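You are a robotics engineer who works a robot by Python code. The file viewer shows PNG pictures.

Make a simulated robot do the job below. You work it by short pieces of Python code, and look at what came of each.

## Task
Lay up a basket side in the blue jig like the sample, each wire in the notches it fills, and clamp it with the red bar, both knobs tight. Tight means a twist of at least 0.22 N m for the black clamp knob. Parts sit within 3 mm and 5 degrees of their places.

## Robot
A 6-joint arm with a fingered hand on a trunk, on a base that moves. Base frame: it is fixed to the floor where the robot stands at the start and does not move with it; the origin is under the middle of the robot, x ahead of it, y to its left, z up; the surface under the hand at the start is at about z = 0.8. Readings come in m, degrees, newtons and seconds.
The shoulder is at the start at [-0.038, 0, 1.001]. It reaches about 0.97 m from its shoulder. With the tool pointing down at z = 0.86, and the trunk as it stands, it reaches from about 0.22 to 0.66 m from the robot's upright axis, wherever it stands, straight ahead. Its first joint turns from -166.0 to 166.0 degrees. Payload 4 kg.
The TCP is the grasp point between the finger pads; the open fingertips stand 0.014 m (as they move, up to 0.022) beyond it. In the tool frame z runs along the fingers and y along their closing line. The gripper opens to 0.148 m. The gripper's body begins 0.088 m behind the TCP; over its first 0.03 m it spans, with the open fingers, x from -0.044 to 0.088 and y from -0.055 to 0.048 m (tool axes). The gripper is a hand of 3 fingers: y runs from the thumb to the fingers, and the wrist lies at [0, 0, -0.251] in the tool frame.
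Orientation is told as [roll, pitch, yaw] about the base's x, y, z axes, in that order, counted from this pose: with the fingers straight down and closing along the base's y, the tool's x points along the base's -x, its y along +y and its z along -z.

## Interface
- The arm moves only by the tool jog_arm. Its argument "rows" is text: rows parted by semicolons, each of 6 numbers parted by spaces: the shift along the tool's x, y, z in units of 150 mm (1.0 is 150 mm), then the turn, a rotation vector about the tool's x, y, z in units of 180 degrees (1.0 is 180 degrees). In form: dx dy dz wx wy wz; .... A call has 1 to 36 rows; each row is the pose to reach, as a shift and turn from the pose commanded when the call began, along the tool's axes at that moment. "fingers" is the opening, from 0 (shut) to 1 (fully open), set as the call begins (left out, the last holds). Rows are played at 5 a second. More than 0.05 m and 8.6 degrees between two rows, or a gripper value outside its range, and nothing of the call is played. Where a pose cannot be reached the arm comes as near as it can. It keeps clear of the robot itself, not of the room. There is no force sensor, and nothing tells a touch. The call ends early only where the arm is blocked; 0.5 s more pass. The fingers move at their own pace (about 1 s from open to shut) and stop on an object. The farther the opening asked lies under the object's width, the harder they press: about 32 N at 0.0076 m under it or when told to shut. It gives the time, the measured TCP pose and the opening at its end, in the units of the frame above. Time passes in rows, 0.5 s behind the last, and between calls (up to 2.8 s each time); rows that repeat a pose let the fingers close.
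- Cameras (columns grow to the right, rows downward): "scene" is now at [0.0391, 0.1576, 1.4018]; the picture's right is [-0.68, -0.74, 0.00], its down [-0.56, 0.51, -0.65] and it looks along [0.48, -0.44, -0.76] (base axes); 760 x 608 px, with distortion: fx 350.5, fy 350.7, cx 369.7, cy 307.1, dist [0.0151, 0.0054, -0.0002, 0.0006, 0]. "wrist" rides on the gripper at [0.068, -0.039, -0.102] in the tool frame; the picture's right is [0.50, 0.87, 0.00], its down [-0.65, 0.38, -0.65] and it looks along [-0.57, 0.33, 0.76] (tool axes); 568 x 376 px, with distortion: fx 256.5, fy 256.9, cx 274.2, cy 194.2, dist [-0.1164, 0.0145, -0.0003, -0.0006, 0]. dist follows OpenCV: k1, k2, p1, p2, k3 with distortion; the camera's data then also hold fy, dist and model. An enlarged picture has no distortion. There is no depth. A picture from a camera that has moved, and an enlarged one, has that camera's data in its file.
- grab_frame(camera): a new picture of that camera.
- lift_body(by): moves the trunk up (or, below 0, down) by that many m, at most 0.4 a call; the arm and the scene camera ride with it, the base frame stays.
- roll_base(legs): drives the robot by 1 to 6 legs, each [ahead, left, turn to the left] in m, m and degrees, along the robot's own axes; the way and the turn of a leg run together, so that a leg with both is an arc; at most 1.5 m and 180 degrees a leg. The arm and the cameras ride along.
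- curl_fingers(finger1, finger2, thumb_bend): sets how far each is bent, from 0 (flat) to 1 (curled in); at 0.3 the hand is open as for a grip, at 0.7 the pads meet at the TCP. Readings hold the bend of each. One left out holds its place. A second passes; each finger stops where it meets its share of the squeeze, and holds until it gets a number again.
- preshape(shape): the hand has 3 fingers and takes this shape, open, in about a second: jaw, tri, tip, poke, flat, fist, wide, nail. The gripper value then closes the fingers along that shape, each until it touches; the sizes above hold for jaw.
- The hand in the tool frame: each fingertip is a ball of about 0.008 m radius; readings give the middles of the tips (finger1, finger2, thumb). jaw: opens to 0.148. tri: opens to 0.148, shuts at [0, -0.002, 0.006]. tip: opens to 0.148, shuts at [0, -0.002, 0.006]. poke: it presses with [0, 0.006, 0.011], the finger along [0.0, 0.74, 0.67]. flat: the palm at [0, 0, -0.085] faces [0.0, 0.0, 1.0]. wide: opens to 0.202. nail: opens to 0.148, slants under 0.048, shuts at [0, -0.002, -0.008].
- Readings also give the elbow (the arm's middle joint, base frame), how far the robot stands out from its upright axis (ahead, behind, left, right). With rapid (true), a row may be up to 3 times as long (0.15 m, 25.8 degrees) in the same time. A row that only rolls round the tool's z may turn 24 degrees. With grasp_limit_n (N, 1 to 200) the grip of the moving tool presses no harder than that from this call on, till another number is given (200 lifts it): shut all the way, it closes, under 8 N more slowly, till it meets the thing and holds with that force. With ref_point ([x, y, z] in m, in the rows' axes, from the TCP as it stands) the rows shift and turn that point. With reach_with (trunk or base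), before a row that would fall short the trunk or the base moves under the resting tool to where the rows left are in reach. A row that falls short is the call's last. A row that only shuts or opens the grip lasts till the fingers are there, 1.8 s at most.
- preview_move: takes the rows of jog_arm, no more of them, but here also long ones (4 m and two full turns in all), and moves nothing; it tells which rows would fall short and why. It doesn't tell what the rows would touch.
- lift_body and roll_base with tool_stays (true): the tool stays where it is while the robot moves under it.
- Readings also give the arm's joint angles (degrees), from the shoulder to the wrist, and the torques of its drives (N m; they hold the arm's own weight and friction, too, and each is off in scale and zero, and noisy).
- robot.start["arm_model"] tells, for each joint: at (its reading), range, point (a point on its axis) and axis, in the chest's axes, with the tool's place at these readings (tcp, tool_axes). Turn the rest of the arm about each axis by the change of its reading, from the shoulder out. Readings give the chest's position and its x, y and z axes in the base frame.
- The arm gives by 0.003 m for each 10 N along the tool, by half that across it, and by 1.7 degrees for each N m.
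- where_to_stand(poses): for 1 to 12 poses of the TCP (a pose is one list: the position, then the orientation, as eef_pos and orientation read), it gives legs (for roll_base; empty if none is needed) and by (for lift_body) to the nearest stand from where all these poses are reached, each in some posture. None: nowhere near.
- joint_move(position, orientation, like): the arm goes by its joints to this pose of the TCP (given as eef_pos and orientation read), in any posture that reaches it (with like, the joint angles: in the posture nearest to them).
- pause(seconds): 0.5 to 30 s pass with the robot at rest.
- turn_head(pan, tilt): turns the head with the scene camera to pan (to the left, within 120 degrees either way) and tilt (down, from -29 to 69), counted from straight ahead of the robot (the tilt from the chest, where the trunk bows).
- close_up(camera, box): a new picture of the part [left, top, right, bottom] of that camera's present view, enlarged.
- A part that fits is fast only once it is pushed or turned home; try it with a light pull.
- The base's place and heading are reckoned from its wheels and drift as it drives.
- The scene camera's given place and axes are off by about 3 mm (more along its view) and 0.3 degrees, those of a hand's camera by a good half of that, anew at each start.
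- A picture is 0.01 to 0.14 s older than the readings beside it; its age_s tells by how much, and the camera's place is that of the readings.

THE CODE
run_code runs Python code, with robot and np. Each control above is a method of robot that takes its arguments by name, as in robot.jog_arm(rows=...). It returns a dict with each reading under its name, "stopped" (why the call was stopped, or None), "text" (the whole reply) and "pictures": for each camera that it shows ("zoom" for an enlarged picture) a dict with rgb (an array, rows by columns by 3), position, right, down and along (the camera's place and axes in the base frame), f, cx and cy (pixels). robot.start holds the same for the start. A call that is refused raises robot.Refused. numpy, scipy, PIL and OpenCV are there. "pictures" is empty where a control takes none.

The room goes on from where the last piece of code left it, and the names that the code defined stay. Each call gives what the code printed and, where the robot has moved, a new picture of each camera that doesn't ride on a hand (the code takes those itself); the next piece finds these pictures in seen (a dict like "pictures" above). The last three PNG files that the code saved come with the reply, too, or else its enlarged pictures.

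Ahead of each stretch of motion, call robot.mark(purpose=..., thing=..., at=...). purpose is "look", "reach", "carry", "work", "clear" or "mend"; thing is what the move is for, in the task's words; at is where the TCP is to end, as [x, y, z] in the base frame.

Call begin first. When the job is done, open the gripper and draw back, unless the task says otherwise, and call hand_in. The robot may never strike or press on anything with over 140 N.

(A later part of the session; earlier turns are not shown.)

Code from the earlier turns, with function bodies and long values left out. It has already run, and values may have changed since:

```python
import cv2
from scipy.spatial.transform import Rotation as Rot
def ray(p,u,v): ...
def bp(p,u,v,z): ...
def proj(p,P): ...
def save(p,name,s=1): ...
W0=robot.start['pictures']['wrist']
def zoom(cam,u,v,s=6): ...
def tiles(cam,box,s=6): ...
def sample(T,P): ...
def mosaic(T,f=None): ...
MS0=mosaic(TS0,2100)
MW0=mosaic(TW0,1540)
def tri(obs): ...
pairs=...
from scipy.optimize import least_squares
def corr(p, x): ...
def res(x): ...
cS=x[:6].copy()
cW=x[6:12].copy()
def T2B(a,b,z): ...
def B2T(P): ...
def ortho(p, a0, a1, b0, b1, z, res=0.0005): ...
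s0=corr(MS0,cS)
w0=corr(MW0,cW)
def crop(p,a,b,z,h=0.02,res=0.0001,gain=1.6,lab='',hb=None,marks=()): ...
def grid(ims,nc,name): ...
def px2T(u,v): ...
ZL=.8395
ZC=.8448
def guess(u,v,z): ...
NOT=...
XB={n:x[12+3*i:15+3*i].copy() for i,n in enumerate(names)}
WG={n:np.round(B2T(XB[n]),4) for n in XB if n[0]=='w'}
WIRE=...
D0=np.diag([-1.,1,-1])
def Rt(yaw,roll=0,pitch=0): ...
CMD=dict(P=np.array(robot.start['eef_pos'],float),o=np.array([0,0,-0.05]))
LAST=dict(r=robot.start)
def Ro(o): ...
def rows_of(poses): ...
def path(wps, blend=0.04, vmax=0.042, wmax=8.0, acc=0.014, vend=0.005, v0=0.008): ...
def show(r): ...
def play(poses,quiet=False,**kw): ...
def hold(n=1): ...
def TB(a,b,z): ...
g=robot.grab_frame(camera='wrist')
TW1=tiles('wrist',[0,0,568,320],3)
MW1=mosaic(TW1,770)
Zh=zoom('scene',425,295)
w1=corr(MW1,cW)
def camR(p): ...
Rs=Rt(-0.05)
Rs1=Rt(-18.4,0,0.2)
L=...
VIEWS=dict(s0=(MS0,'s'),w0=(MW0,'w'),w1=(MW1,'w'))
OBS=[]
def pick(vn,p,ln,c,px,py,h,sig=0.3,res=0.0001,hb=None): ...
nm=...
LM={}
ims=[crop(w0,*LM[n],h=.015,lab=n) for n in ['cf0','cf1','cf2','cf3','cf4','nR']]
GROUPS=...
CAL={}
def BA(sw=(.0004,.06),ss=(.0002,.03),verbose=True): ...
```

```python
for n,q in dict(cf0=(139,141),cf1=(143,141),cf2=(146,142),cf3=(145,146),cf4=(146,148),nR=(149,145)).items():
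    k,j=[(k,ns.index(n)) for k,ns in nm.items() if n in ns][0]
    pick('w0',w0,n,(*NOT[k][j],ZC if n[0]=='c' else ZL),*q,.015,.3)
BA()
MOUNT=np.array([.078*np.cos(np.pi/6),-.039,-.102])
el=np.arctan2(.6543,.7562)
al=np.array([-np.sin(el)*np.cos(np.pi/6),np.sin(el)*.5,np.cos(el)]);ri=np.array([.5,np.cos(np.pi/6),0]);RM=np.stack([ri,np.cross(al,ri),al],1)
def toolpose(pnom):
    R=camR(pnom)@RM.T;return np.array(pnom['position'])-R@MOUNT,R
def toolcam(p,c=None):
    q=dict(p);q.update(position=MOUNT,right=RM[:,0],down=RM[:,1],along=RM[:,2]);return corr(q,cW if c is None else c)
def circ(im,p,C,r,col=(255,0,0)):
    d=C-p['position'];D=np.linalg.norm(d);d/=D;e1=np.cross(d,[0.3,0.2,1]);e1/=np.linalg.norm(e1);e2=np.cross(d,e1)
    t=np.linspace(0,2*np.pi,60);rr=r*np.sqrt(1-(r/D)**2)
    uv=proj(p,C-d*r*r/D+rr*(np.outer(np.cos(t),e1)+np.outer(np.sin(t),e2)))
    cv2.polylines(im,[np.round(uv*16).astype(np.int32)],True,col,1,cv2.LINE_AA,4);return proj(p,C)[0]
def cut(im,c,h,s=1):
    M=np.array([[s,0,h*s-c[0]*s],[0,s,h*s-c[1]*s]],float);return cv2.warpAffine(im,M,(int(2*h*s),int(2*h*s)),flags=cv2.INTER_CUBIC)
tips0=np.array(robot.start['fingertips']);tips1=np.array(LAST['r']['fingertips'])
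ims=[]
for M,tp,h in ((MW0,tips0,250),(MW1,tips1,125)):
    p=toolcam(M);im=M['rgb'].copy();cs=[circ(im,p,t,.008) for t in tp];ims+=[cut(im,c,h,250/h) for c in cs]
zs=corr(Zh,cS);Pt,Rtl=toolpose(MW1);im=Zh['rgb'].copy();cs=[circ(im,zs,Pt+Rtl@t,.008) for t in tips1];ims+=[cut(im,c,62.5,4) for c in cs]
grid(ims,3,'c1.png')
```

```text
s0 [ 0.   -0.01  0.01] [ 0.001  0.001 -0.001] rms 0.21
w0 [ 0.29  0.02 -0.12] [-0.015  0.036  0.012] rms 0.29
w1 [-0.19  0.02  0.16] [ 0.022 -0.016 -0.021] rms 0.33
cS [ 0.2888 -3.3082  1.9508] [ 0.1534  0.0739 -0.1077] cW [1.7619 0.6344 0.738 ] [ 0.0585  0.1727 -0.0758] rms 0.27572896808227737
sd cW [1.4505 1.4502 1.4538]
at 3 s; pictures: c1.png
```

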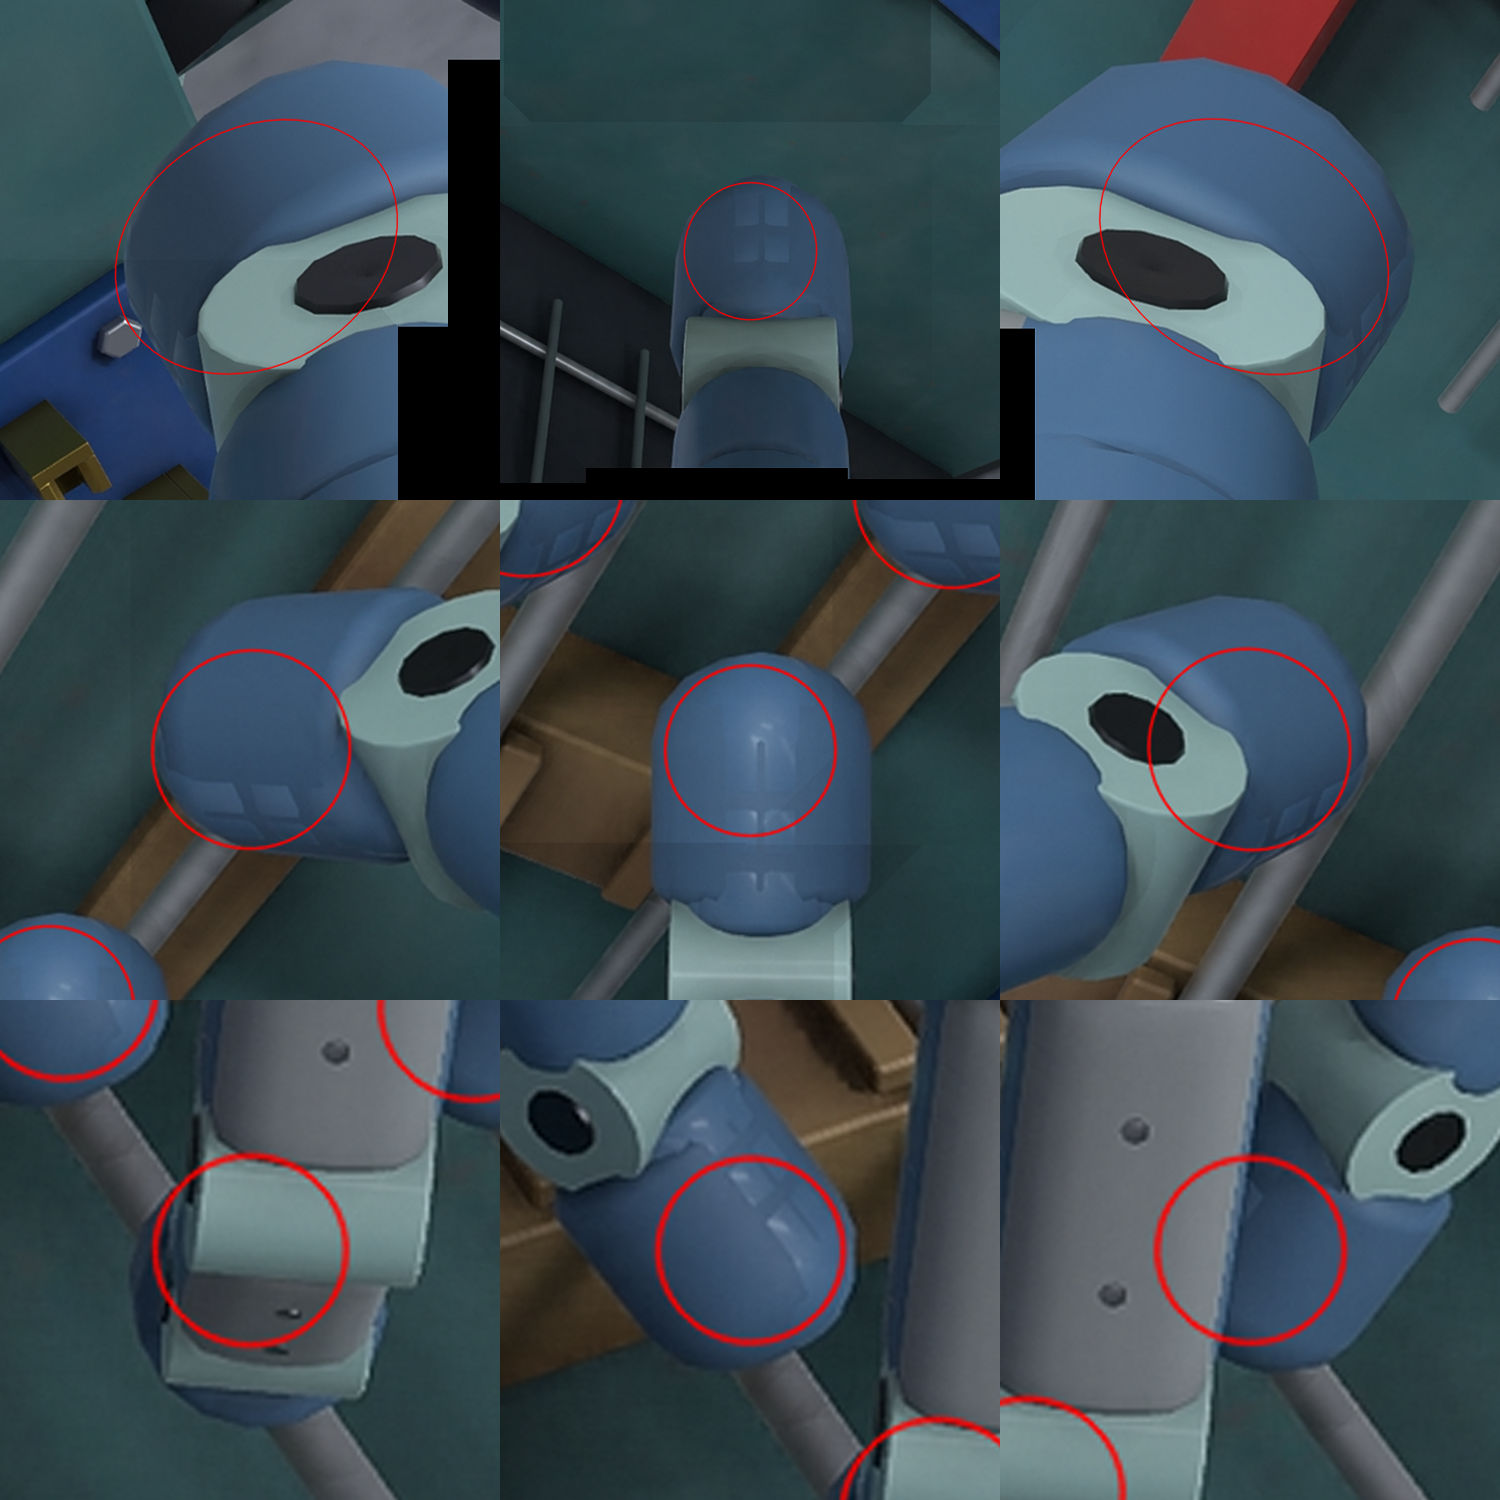

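```python
import inspect
PRI=dict(m=np.array([.0007,.0003,.0005]),s=np.array([.0003,.0012,.0012]))
def BA(sw=(.0004,.06),ss=(.0002,.03),verbose=True):
    ln=list(LM);vn=list(VIEWS);nv=len(vn)
    byv={v:[o for o in OBS if o[0]==v] for v in vn}
    idx={v:[ln.index(o[1]) for o in byv[v]] for v in vn};uv={v:np.array([o[2] for o in byv[v]]) for v in vn};sg={v:np.array([o[3] for o in byv[v]])[:,None] for v in vn}
    gi=[([ln.index(n) for n,o in g],np.array([o for n,o in g])) for g in GROUPS]
    def f(x):
        X=x[12+6*nv:].reshape(-1,3);XB_=T2B(X[:,0],X[:,1],X[:,2]);r=[x[:3]/.003,x[3:6]/np.radians(.3),(x[6:9]-PRI['m'])/PRI['s'],x[9:12]/np.radians(.17)]
        for i,v in enumerate(vn):
            p,t=VIEWS[v];e=x[12+6*i:18+6*i];s=sw if t=='w' else ss
            r+=[e[:3]/s[0],e[3:]/np.radians(s[1])]
            if len(idx[v]): r.append(((proj(corr(p,(x[:6] if t=='s' else x[6:12])+e),XB_[idx[v]])-uv[v])/sg[v]).ravel())
        for ii,o in gi:
            z=X[ii,2]-o;r.append((z-z.mean())/.0001)
        return np.concatenate(r)
    x0=np.r_[cS,cW,np.zeros(6*nv),np.concatenate([LM[n] for n in ln])]
    s=least_squares(f,x0,x_scale=.001,loss='soft_l1',f_scale=2);x=s.x
    cS[:]=x[:6];cW[:]=x[6:12]
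    for i,n in enumerate(ln): LM[n]=x[12+6*nv+3*i:15+6*nv+3*i].copy()
    for i,v in enumerate(vn):
        p,t=VIEWS[v];e=x[12+6*i:18+6*i];CAL[v]=corr(p,(cS if t=='s' else cW)+e)
        if verbose and len(idx[v]): print(v,np.round(e[:3]*1e3,2),np.round(np.degrees(e[3:]),3),'rms',np.sqrt(np.mean(((proj(CAL[v],np.array([TB(*LM[o[1]]) for o in byv[v]]))-uv[v])/sg[v])**2)).round(2))
    print('cS',cS[:3]*1e3,np.degrees(cS[3:]),'cW',cW[:3]*1e3,np.degrees(cW[3:]),'rms',np.sqrt(np.mean(s.fun**2)))
    C=np.linalg.inv(s.jac.T@s.jac);print('sd cW',np.sqrt(np.diag(C))[6:9]*1e3)
BA()
def wmid(i): return (LM[f'w{i}f']+LM[f'w{i}n'])/2 if f'w{i}n' in LM else LM[f'w{i}f']-[.2,.0003,0]
def state():
    w=robot.grab_frame(camera='wrist')['pictures']['wrist'];P,R=toolpose(w)
    o=Rot.from_matrix(R@D0).as_euler('xyz',degrees=True)
    print('tool(cam)',B2T(P),'err mm',np.round((B2T(P)-B2T(CMD['P']))*1e3,1),'ori',np.round(o,2),'err',np.round(o-CMD['o'],2));return w,P,R
m=wmid(2);print(m)
G=TB(m[0],m[1]+.0043-.001,m[2]+.005-.001)
robot.mark(purpose='reach',thing='long rod',at=list(G))
play(path([(G,-18.5)],vmax=.015,v0=.008,vend=.004))
w,P,R=state();save(w,'w.png',2)
Zh=zoom('scene',415,305);save(Zh,'zh.png',1.3)
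```

```text
s0 [ 0.   -0.01  0.01] [ 0.002  0.001 -0.001] rms 0.21
w0 [ 0.3  -0.04 -0.16] [-0.01   0.038  0.013] rms 0.29
w1 [-0.16  0.08  0.2 ] [ 0.019 -0.016 -0.023] rms 0.33
cS [ 0.7585 -3.8117  2.7028] [ 0.1564  0.0754 -0.1164] cW [0.7699 0.624  0.8164] [ 0.0703  0.1834 -0.0798] rms 0.27709130471688576
sd cW [0.3    1.1011 1.1006]
[ 0.385  -0.1292  0.8254]
t 4.0 T [ 0.3851 -0.1253  0.8269] err mm [ 0.1  0.6 -2.5] ori [0.0, 0.1, -18.4] open 0.0256 stop None
  q [35.3, 15.3, 0.0, 116.7, 10.2, 39.3, -114.4] tau [0.89, -15.96, -0.49, -4.53, 0.03, -0.01, 0.09] tips [[0.0185, 0.0107, 0.0059], [-0.0172, 0.0111, 0.0057], [0.0004, -0.0209, 0.0052]] chest [-0.067, -0.0003, 1.0068]
tool(cam) [ 0.3858 -0.125   0.8279] err mm [ 0.9  0.9 -1.5] ori [  0.06   0.12 -18.35] err [0.06 0.12 0.15]
at 4 s; pictures: scene, w.png, zh.png
```

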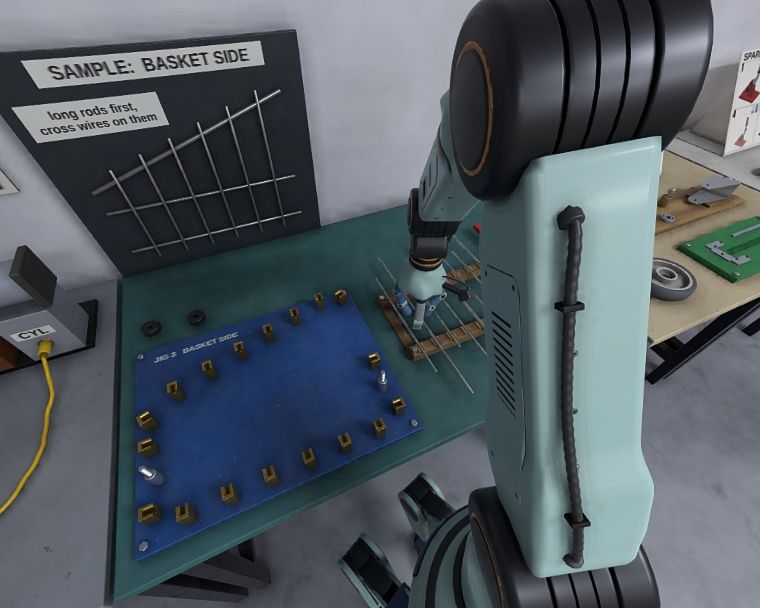

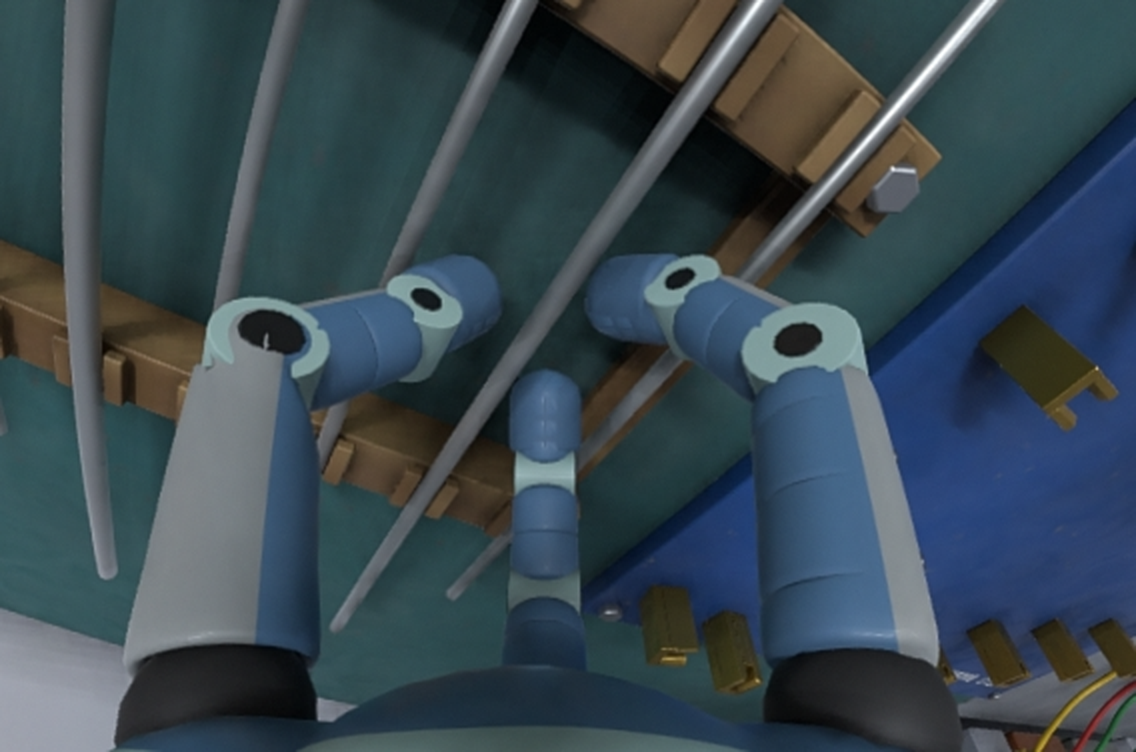

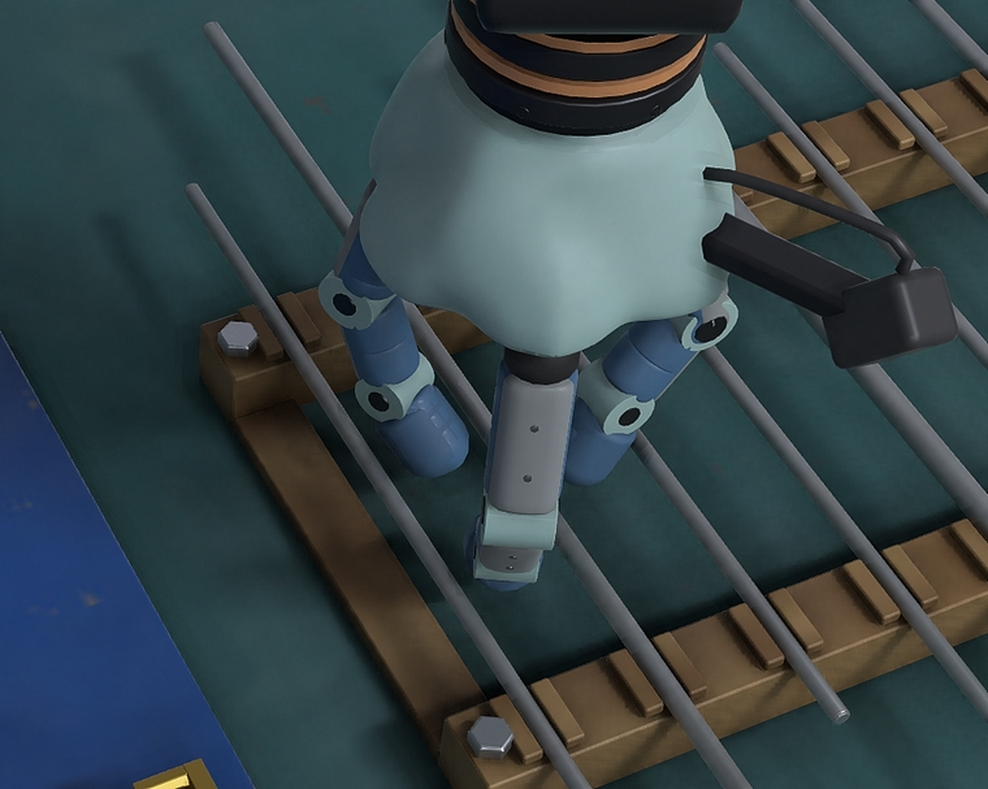

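```python
def zoomat(cam,P,full,s=4):
    # enlarged picture round the projection of table points P
    uv=proj(full,TB(*P))[0];return zoom(cam,uv[0],uv[1],s)
def lmcrops(cam,names,s=4,h=.015):
    c=cW if cam=='wrist' else cS
    full=corr(robot.grab_frame(camera=cam)['pictures'][cam],c);H,W=full['rgb'].shape[:2];T=[];ok=[]
    for n in names:
        P=LM[n] if isinstance(n,str) else n
        uv=proj(full,TB(*P))[0]
        if not(0<uv[0]<W and 0<uv[1]<H) or (TB(*P)-full['position'])@full['along']<0: continue
        ok.append(n)
        if any((lambda q:(60<q[0]<t['rgb'].shape[1]-60 and 60<q[1]<t['rgb'].shape[0]-60))(proj(corr(t,c),TB(*P))[0]) for t in T): continue
        T.append(zoom(cam,uv[0],uv[1],s))
    M=mosaic(T);return M,corr(M,c),ok
MW2,w2,ok=lmcrops('wrist',['rb2','jbFR','mR','dR','cf5','w2f'])
LM2={n:LM[n].copy() for n in LM}
grid([crop(w2,*LM[n],h=.015,lab=n) for n in ok],6,'c1.png')
```

```text
at 4 s; pictures: c1.png
```

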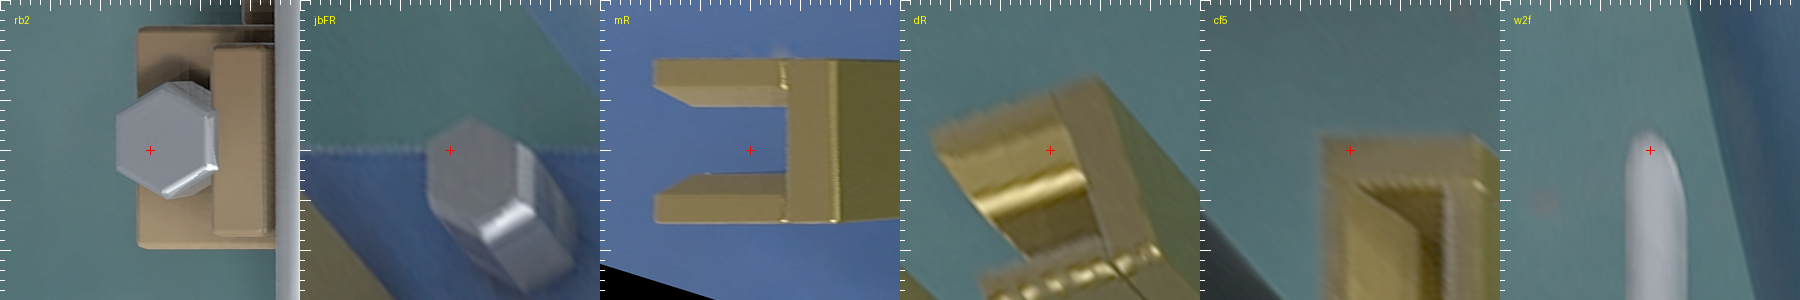

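```python
VIEWS['w2']=(MW2,'w')
for n,q in dict(rb2=(166,141),jbFR=(175,174),mR=(188,141),dR=(182,177),cf5=(201,184)).items(): pick('w2',w2,n,LM2[n],*q,.015,.25 if n in('rb2','mR') else .5)
CMDV=dict(w0=(np.array(robot.start['eef_pos']),np.array([0,0,-.05])),w1=(TB(.3873,-.1248,.87),np.array([0,0,-18.5])),w2=(CMD['P'].copy(),CMD['o'].copy()))
r=play(hold(1),fingers=0)
w,P,R=state();save(w,'w.png',2)
Zh=zoom('wrist',272,165,3);save(Zh,'zh.png',1.6)
```

```text
t 5.3 T [ 0.3849 -0.125   0.8267] err mm [-0.1  0.9 -2.7] ori [0.0, 0.1, -18.4] open 0.0037 stop None
  q [35.3, 15.3, 0.0, 116.8, 10.3, 39.3, -114.4] tau [1.84, -16.62, -0.17, -5.2, -0.06, 0.1, 0.0] tips [[0.0055, 0.0018, 0.0049], [-0.0044, 0.0018, 0.005], [-0.0003, -0.0086, 0.0039]] chest [-0.067, -0.0003, 1.0068]
tool(cam) [ 0.3857 -0.1249  0.8276] err mm [ 0.7  1.1 -1.8] ori [  0.07   0.12 -18.35] err [0.07 0.12 0.15]
at 5 s; pictures: scene, w.png, zh.png
```

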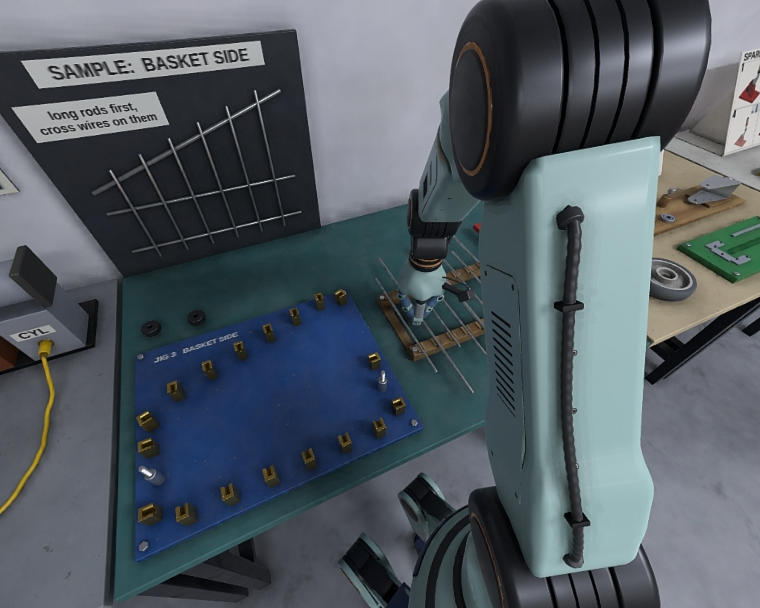

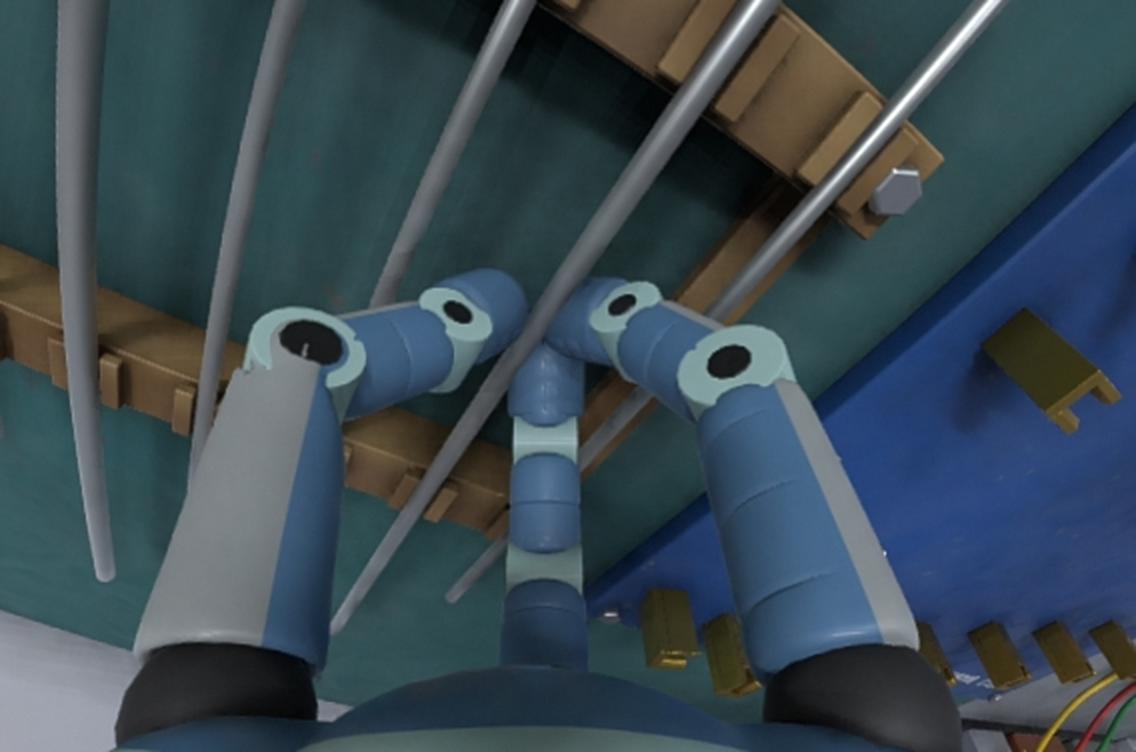

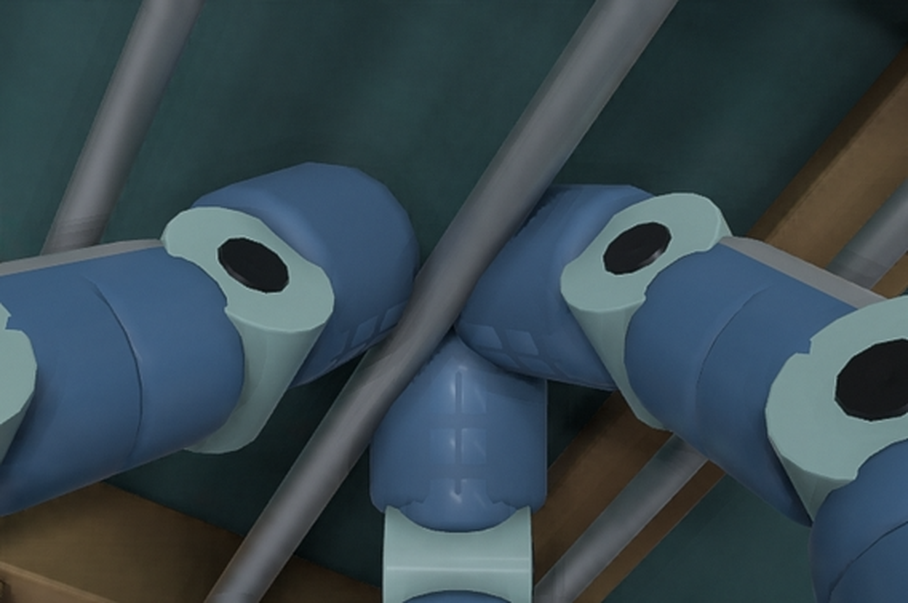

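```python
tp=np.array(LAST['r']['fingertips']);p=toolcam(Zh);im=Zh['rgb'].copy();[circ(im,p,t,.008) for t in tp]
for z,col in((.0025,(0,255,0)),(.005,(255,255,0))):
    uv=proj(p,[[x_,-.004,z] for x_ in (-.04,.04)]);cv2.line(im,tuple(uv[0].astype(int)),tuple(uv[1].astype(int)),col,1)
save(im,'zh.png',1.6)
Zs=zoom('scene',415,305);save(Zs,'zs.png',1.3)
Ms,ps,ok=lmcrops('scene',['w2f','w2n'],6)
ps={**ps,**{k:CAL['s0'][k] for k in('position','right','down','along')}}
grid([crop(ps,*LM[n],h=.012,lab=n) for n in ['w2f','w2n']]+[crop(CAL['s0'],*LM[n],h=.012,lab=n) for n in ['w2f','w2n']],4,'c1.png')
print(Ms['position'],MS0['position'],Ms['along'],MS0['along'])
```

```text
[0.0391 0.1576 1.4018] [0.0391 0.1576 1.4018] [ 0.4803 -0.4396 -0.759 ] [ 0.4804 -0.4396 -0.759 ]
at 5 s; pictures: zh.png, zs.png, c1.png
```

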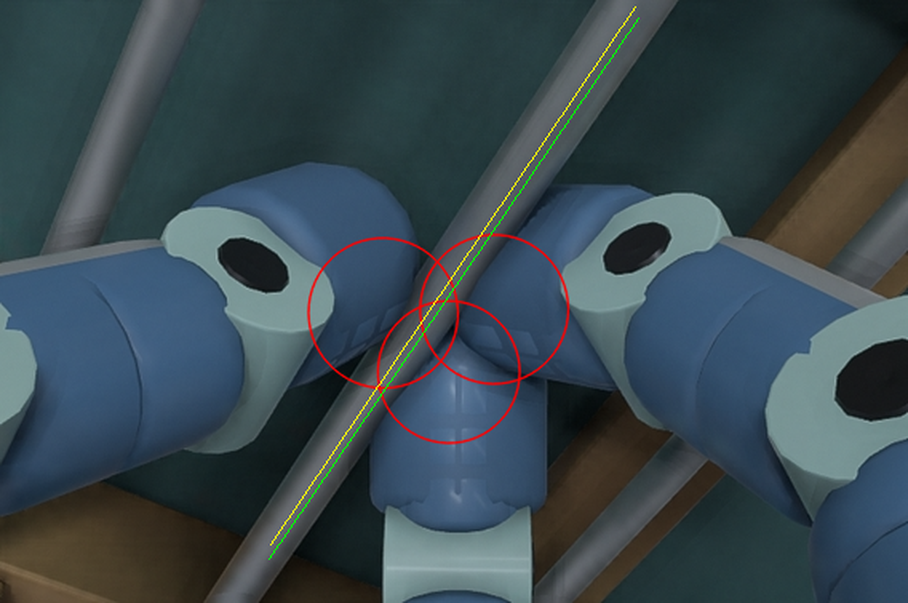

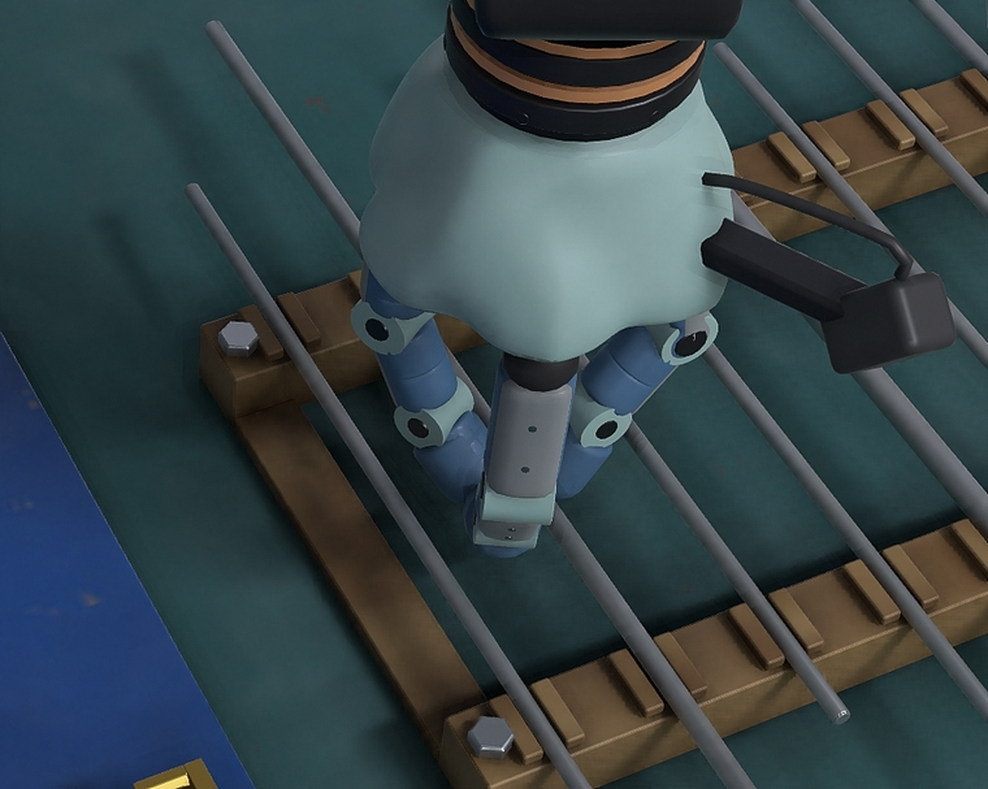

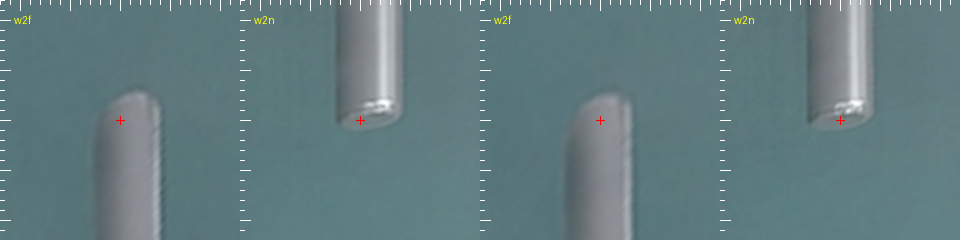

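```python
def unit(k): a_,b_=[LM[n] for n in nm[k]];d=b_-a_;return (a_+b_)/2,np.degrees(np.arctan2(d[1],d[0]))-18.5,np.linalg.norm(d)
for k in nm: print(k,*unit(k))
c,yw,_=unit('mid')
H=TB(c[0]+.0045,c[1],.862)
robot.mark(purpose='carry',thing='long rod',at=list(TB(c[0]+.0045,c[1],.840)))
P=CMD['P']
pp=path([(P+[0,0,.10],-18.5),(H+[0,0,.07],yw),(H,yw)],blend=.055,v0=.006,acc=.011)
print(len(pp),robot.preview_move(rows=rows_of(pp))['text'])
r=play(pp)
w,P,R=state();save(w,'w.png',2)
```

```text
c0 [0.2957 0.3522 0.8483] -18.402254899764564 0.21627437673268163
c1 [0.3058 0.2921 0.8483] -18.397983777336 0.23643690361635597
c2 [0.316  0.232  0.8483] -18.39462051811234 0.25656520495650587
c3 [0.326  0.172  0.8483] -18.384834055479786 0.27654955311435125
c4 [0.3361 0.1119 0.8483] -18.37958496095129 0.296561831327806
c5 [0.3463 0.0519 0.8483] -18.395514608836248 0.316490600109193
near [0.2143 0.2018 0.8429] -108.41479188632191 0.4037234600887137
mid [0.3144 0.202  0.8429] -108.40208218198178 0.4036657313020091
diag [0.4278 0.2022 0.843 ] -90.02618025069154 0.4252944534263701
19 every row is in reach
fingertips at the last pose, as now bent (base frame): [[0.37, 0.095, 0.857], [0.367, 0.086, 0.857], [0.359, 0.093, 0.858]]
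t 9.5 T [0.317  0.2016 0.8609] err mm [-1.9 -0.4 -1.1] ori [-0.3, 0.0, -108.2] open 0.0028 stop None
  q [-13.5, 7.4, 0.0, 119.7, -3.7, 42.1, 34.2] tau [0.06, -14.85, -0.06, -5.29, 0.02, -0.03, 0.05] tips [[0.0044, 0.0004, 0.0048], [-0.0051, 0.0004, 0.0045], [-0.0003, -0.0082, 0.0031]] chest [-0.067, -0.0003, 1.0068]
tool(cam) [0.317  0.2026 0.8607] err mm [-1.9  0.6 -1.3] ori [  -0.32    0.11 -108.11] err [-0.32  0.11  0.29]
at 9 s; pictures: scene, w.png
```

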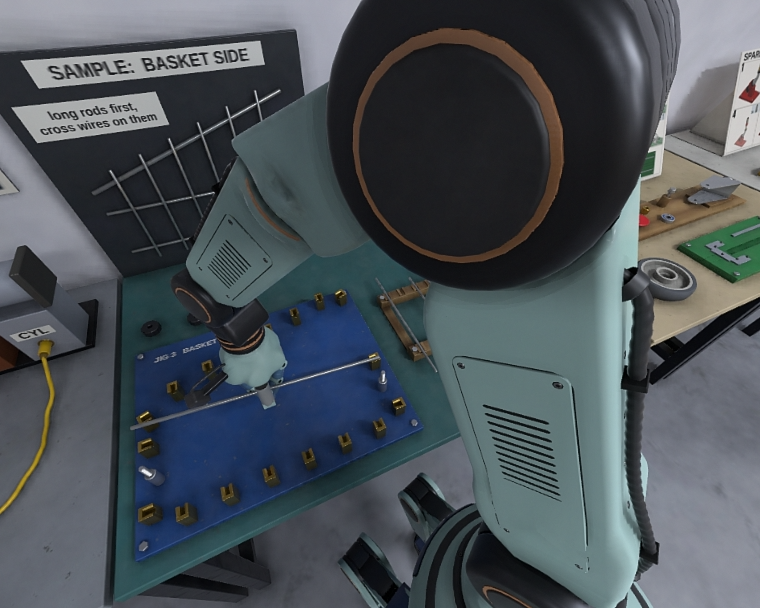

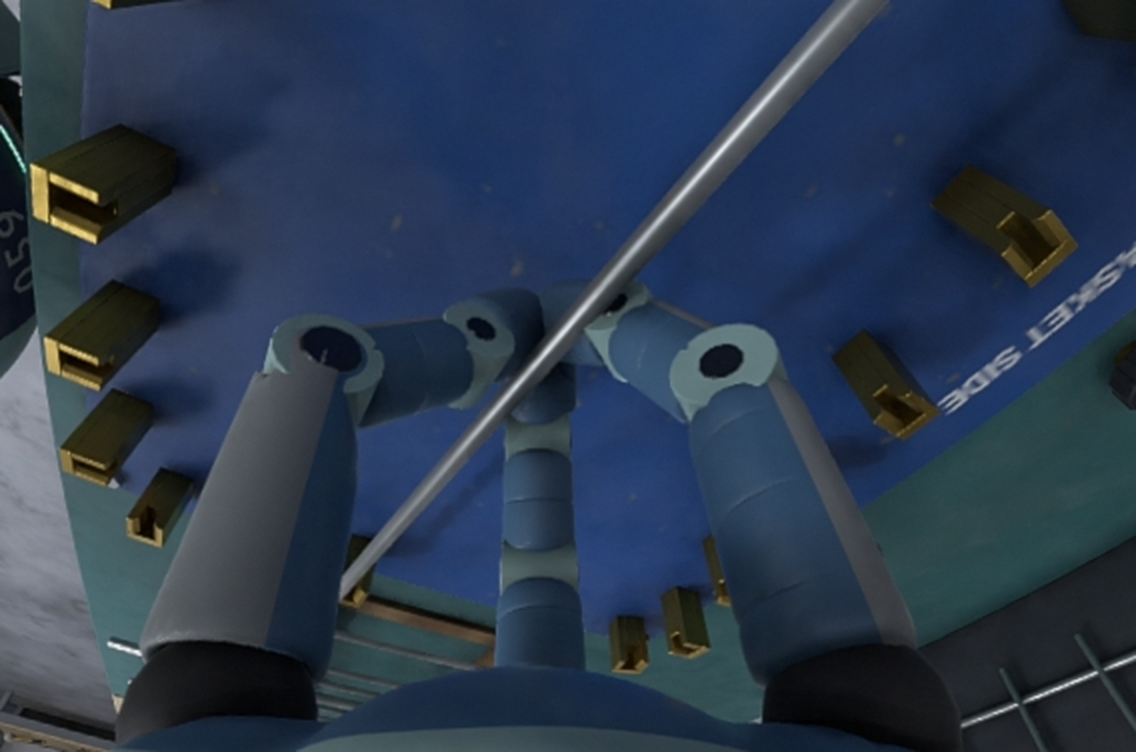

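```python
def sfix(p): return {**p,**{k:CAL['s0'][k] for k in('position','right','down','along')}}
TS=tiles('scene',[120,340,400,450],6);MS3=mosaic(TS,2100);s3=sfix(MS3)
TW=tiles('wrist',[0,0,568,340],3);MW3=mosaic(TW,770);w3=corr(MW3,cW)
save(MS3,'a.png',.75);save(MW3,'b.png',.7)
Zh=zoom('wrist',272,170,4);save(Zh,'zh.png',1.6)
print(MS3['rgb'].shape,MW3['rgb'].shape)
```

```text
(935, 1869, 3) (1397, 2179, 3)
at 9 s; pictures: a.png, b.png, zh.png
```

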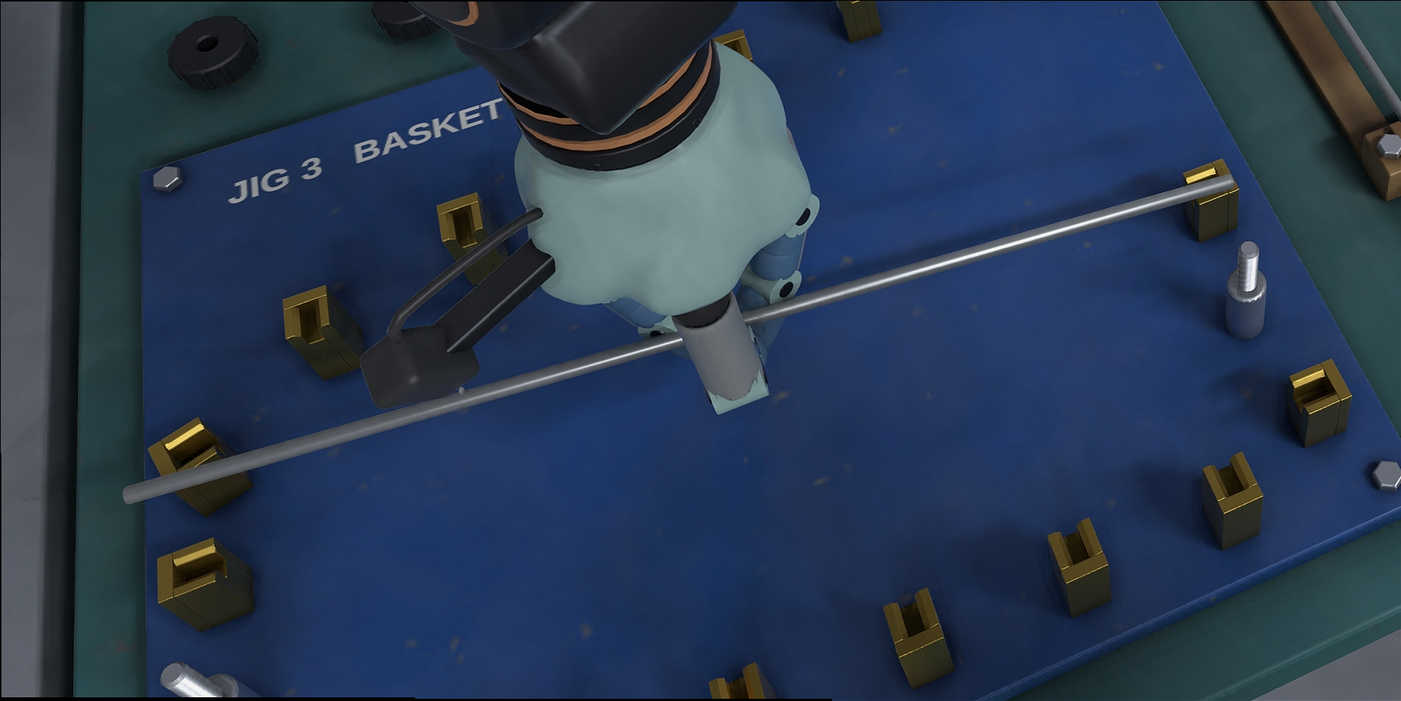

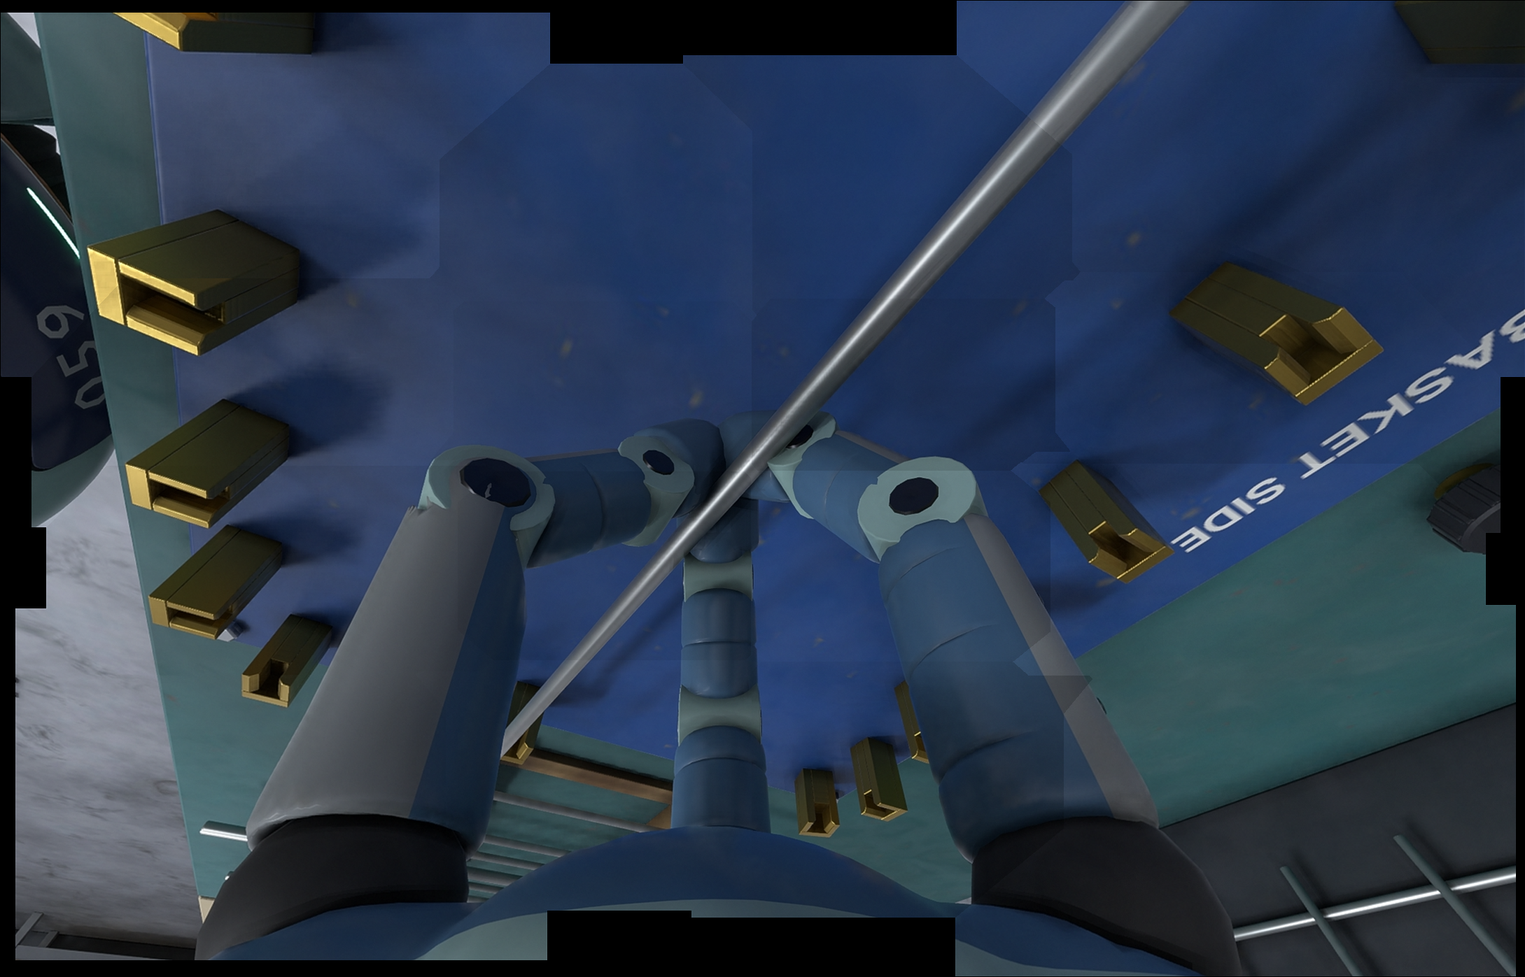

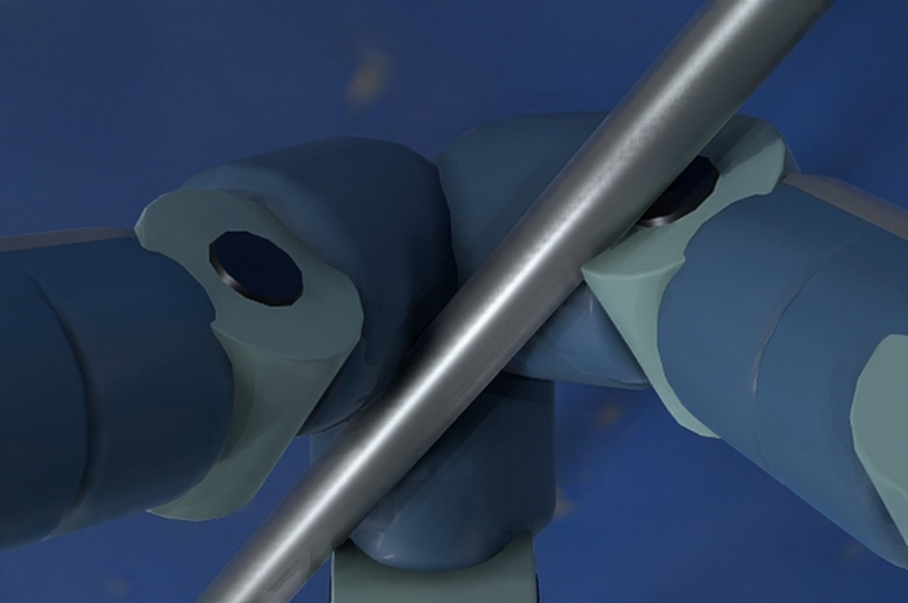

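```python
LM3={n:LM[n].copy() for n in LM};ns3=['cn2','cn3','cn4','cn5','cf2','cf3','cf5','dR']
grid([crop(w3,*LM[n],h=.015,lab=n) for n in ns3],4,'c1.png')
eL=(128/.75,494/.75);eR=(1232/.75,183/.75)
o1,d1=ray(w3,1160/.7,0);o2,d2=ray(w3,515/.7,732/.7);n=np.cross(d1,d2)
E=[]
for e in (eL,eR):
    o,d=ray(s3,*e);E.append(o+d*((o1-o)@n)/(d@n));print(B2T(E[-1]))
print(np.linalg.norm(E[0]-E[1]),LM['mL'],LM['mR'])
```

```text
[0.3195 0.3947 0.8933]
[0.3027 0.0009 0.8564]
0.3959354558613025 [0.314  0.4039 0.8429] [0.3147 0.0002 0.8429]
at 9 s; pictures: c1.png
```

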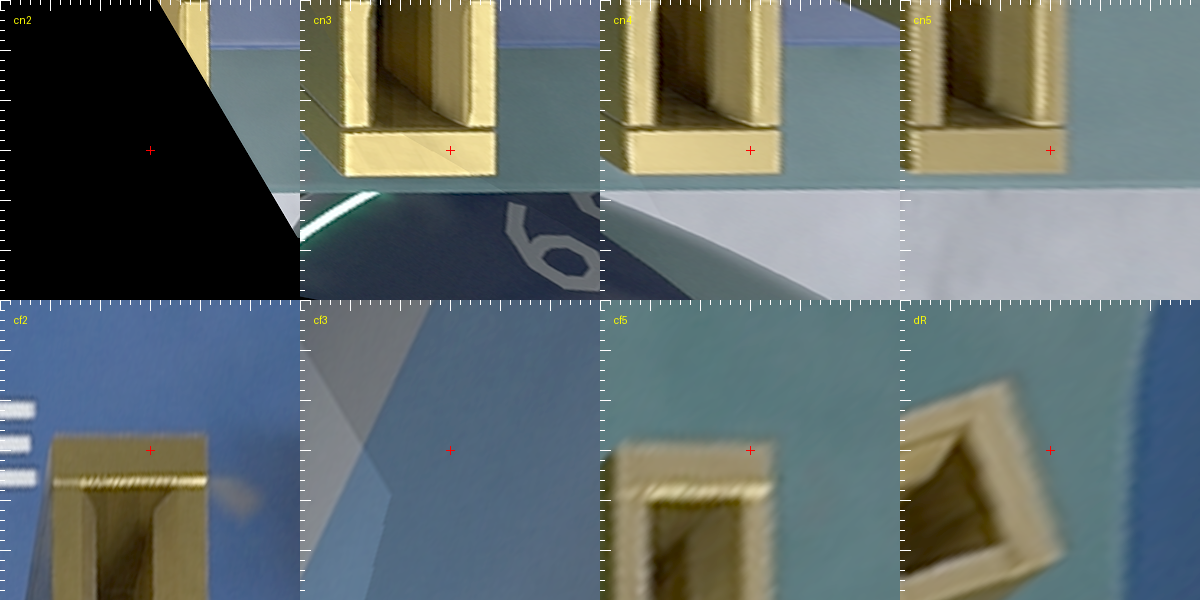

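```python
VIEWS['w3']=(MW3,'w');CMDV['w3']=(CMD['P'].copy(),CMD['o'].copy())
for n,q in dict(cn3=(120,127),cn4=(104.5,125.5),cn5=(90,124.5),cf2=(130,183),cf5=(97,190),dR=(91,181)).items(): pick('w3',w3,n,LM3[n],*q,.015,.3 if n in('cn3','cn4','cf2') else .5)
OFF=np.zeros(3)
def wcam(p,P,R,c=None):
    q=dict(p);Rc=R@RM;q.update(position=P+R@MOUNT,right=Rc[:,0],down=Rc[:,1],along=Rc[:,2]);return corr(q,cW if c is None else c)
TP={}
def BA(verbose=True):
    ln=list(LM);vn=list(VIEWS);nv=len(vn)
    byv={v:[o for o in OBS if o[0]==v] for v in vn}
    idx={v:[ln.index(o[1]) for o in byv[v]] for v in vn};uv={v:np.array([o[2] for o in byv[v]]) for v in vn};sg={v:np.array([o[3] for o in byv[v]])[:,None] for v in vn}
    gi=[([ln.index(n) for n,o in g],np.array([o for n,o in g])) for g in GROUPS]
    rd={v:toolpose(VIEWS[v][0]) for v in vn if VIEWS[v][1]=='w'};I=ln.index
    def cams(x):
        out={}
        for i,v in enumerate(vn):
            p,t=VIEWS[v];e=x[15+6*i:21+6*i]
            if t=='s': out[v]=(corr(p,x[:6]+e),np.r_[e[:3]/.0002,e[3:]/np.radians(.03)],None)
            else:
                P=rd[v][0]+e[:3];R=Rot.from_rotvec(e[3:]).as_matrix()@rd[v][1]
                r=np.r_[e[:3]/.0013,e[3:]/np.radians(.15),(P-CMDV[v][0]-x[12:15])/(.0007 if v!='w0' else .0002),Rot.from_matrix(R@Ro(CMDV[v][1]).T).as_rotvec()/np.radians(.15)]
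                out[v]=(wcam(p,P,R,x[6:12]),r,(P,R))
        return out
    def f(x):
        X=x[15+6*nv:].reshape(-1,3);XB_=T2B(X[:,0],X[:,1],X[:,2]);r=[x[:3]/.003,x[3:6]/np.radians(.3),(x[6:9]-PRI['m'])/PRI['s'],x[9:12]/np.radians(.17),x[12:15]/.0015]
        for v,(c,rr,_) in cams(x).items():
            r.append(rr)
            if len(idx[v]): r.append(((proj(c,XB_[idx[v]])-uv[v])/sg[v]).ravel())
        for ii,o in gi:
            z=X[ii,2]-o;r.append((z-z.mean())/.0001)
        r.append([(np.linalg.norm(X[I('w2f')]-X[I('w2n')])-.4)/.001,(np.linalg.norm(X[I('cn0')]-X[I('cn5')])-.3)/.0007])
        return np.concatenate(r)
    x0=np.r_[cS,cW,OFF,np.zeros(6*nv),np.concatenate([LM[n] for n in ln])]
    s=least_squares(f,x0,x_scale=.001,loss='soft_l1',f_scale=2);x=s.x
    cS[:]=x[:6];cW[:]=x[6:12];OFF[:]=x[12:15]
    for i,n in enumerate(ln): LM[n]=x[15+6*nv+3*i:18+6*nv+3*i].copy()
    for v,(c,rr,tp) in cams(x).items():
        CAL[v]=c;TP[v]=tp
        if verbose:
            rms=np.sqrt(np.mean(((proj(c,np.array([TB(*LM[o[1]]) for o in byv[v]]))-uv[v])/sg[v])**2)).round(2)
            if tp: print(v,'true-cmd',np.round(B2T(tp[0]-CMDV[v][0])*1e3,1),np.round(np.degrees(Rot.from_matrix(tp[1]@Ro(CMDV[v][1]).T).as_rotvec()),2),'true-read',np.round(B2T(tp[0]-rd[v][0])*1e3,1),np.round(np.degrees(Rot.from_matrix(tp[1]@rd[v][1].T).as_rotvec()),2),'rms',rms)
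    print('cS',cS[:3]*1e3,np.degrees(cS[3:]),'cW',cW[:3]*1e3,np.degrees(cW[3:]),'OFF',B2T(OFF)*1e3,'rms',np.sqrt(np.mean(s.fun**2)))
BA()
for k in nm: print(k,*unit(k))
print(wmid(2),wmid(5))
s3=sfix(MS3);w3=CAL['w3']
def silh(p,q0,q1,half,ts,thr=None):
    pass
ims=[cut(MS3['rgb'],eL,30,5),cut(MS3['rgb'],eR,30,5),cut(MW3['rgb'],(1100/.7,72/.7),50,3),cut(MW3['rgb'],(900/.7,292/.7),50,3),cut(MW3['rgb'],(560/.7,680/.7),30,5)]
grid(ims,5,'c1.png')
```

```text
w0 true-cmd [-0.1  0.5 -0.4] [ 0.03 -0.03  0.02] true-read [-1.2  0.4 -0.4] [ 0.07 -0.03 -0.06] rms 0.31
w1 true-cmd [ 0.2  1.1 -0. ] [0.06 0.14 0.08] true-read [ 0.1 -0.2 -1.2] [-0.04 -0.04 -0.06] rms 0.32
w2 true-cmd [-0.   0.7 -0.6] [0.06 0.08 0.1 ] true-read [-0.9 -0.2  0.9] [-0.03 -0.01 -0.05] rms 0.19
w3 true-cmd [-0.6  0.3 -0.3] [0.14 0.23 0.16] true-read [ 1.2 -0.3  1.1] [-0.07 -0.04 -0.14] rms 0.24
cS [-1.2814 -2.9177  3.3186] [0.194  0.2381 0.0152] cW [0.7276 0.9521 0.9464] [ 0.1722  0.0545 -0.012 ] OFF [-0.1097  0.4943 -0.369 ] rms 0.3390285698603085
c0 [0.2975 0.3527 0.8467] -18.59922588141199 0.21657234930903344
c1 [0.3074 0.2926 0.8466] -18.603771366748294 0.23675711618893053
c2 [0.3174 0.2324 0.8466] -18.596248318425044 0.25691940953790954
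c3 [0.3273 0.1723 0.8467] -18.58767325758898 0.27694201235661786
c4 [0.3372 0.1121 0.8467] -18.585884770982563 0.2969820312015541
c5 [0.3471 0.052  0.8467] -18.606900520190994 0.3169187227459183
near [0.2154 0.2025 0.8415] -108.603859510576 0.4040096303888352
mid [0.3156 0.2023 0.8415] -108.57654511317565 0.4039914759134943
diag [0.4291 0.2021 0.8415] -90.19139673714426 0.42574207626464095
[ 0.3852 -0.1295  0.8241] [ 0.385  -0.2377  0.8251]
at 9 s; pictures: c1.png
```

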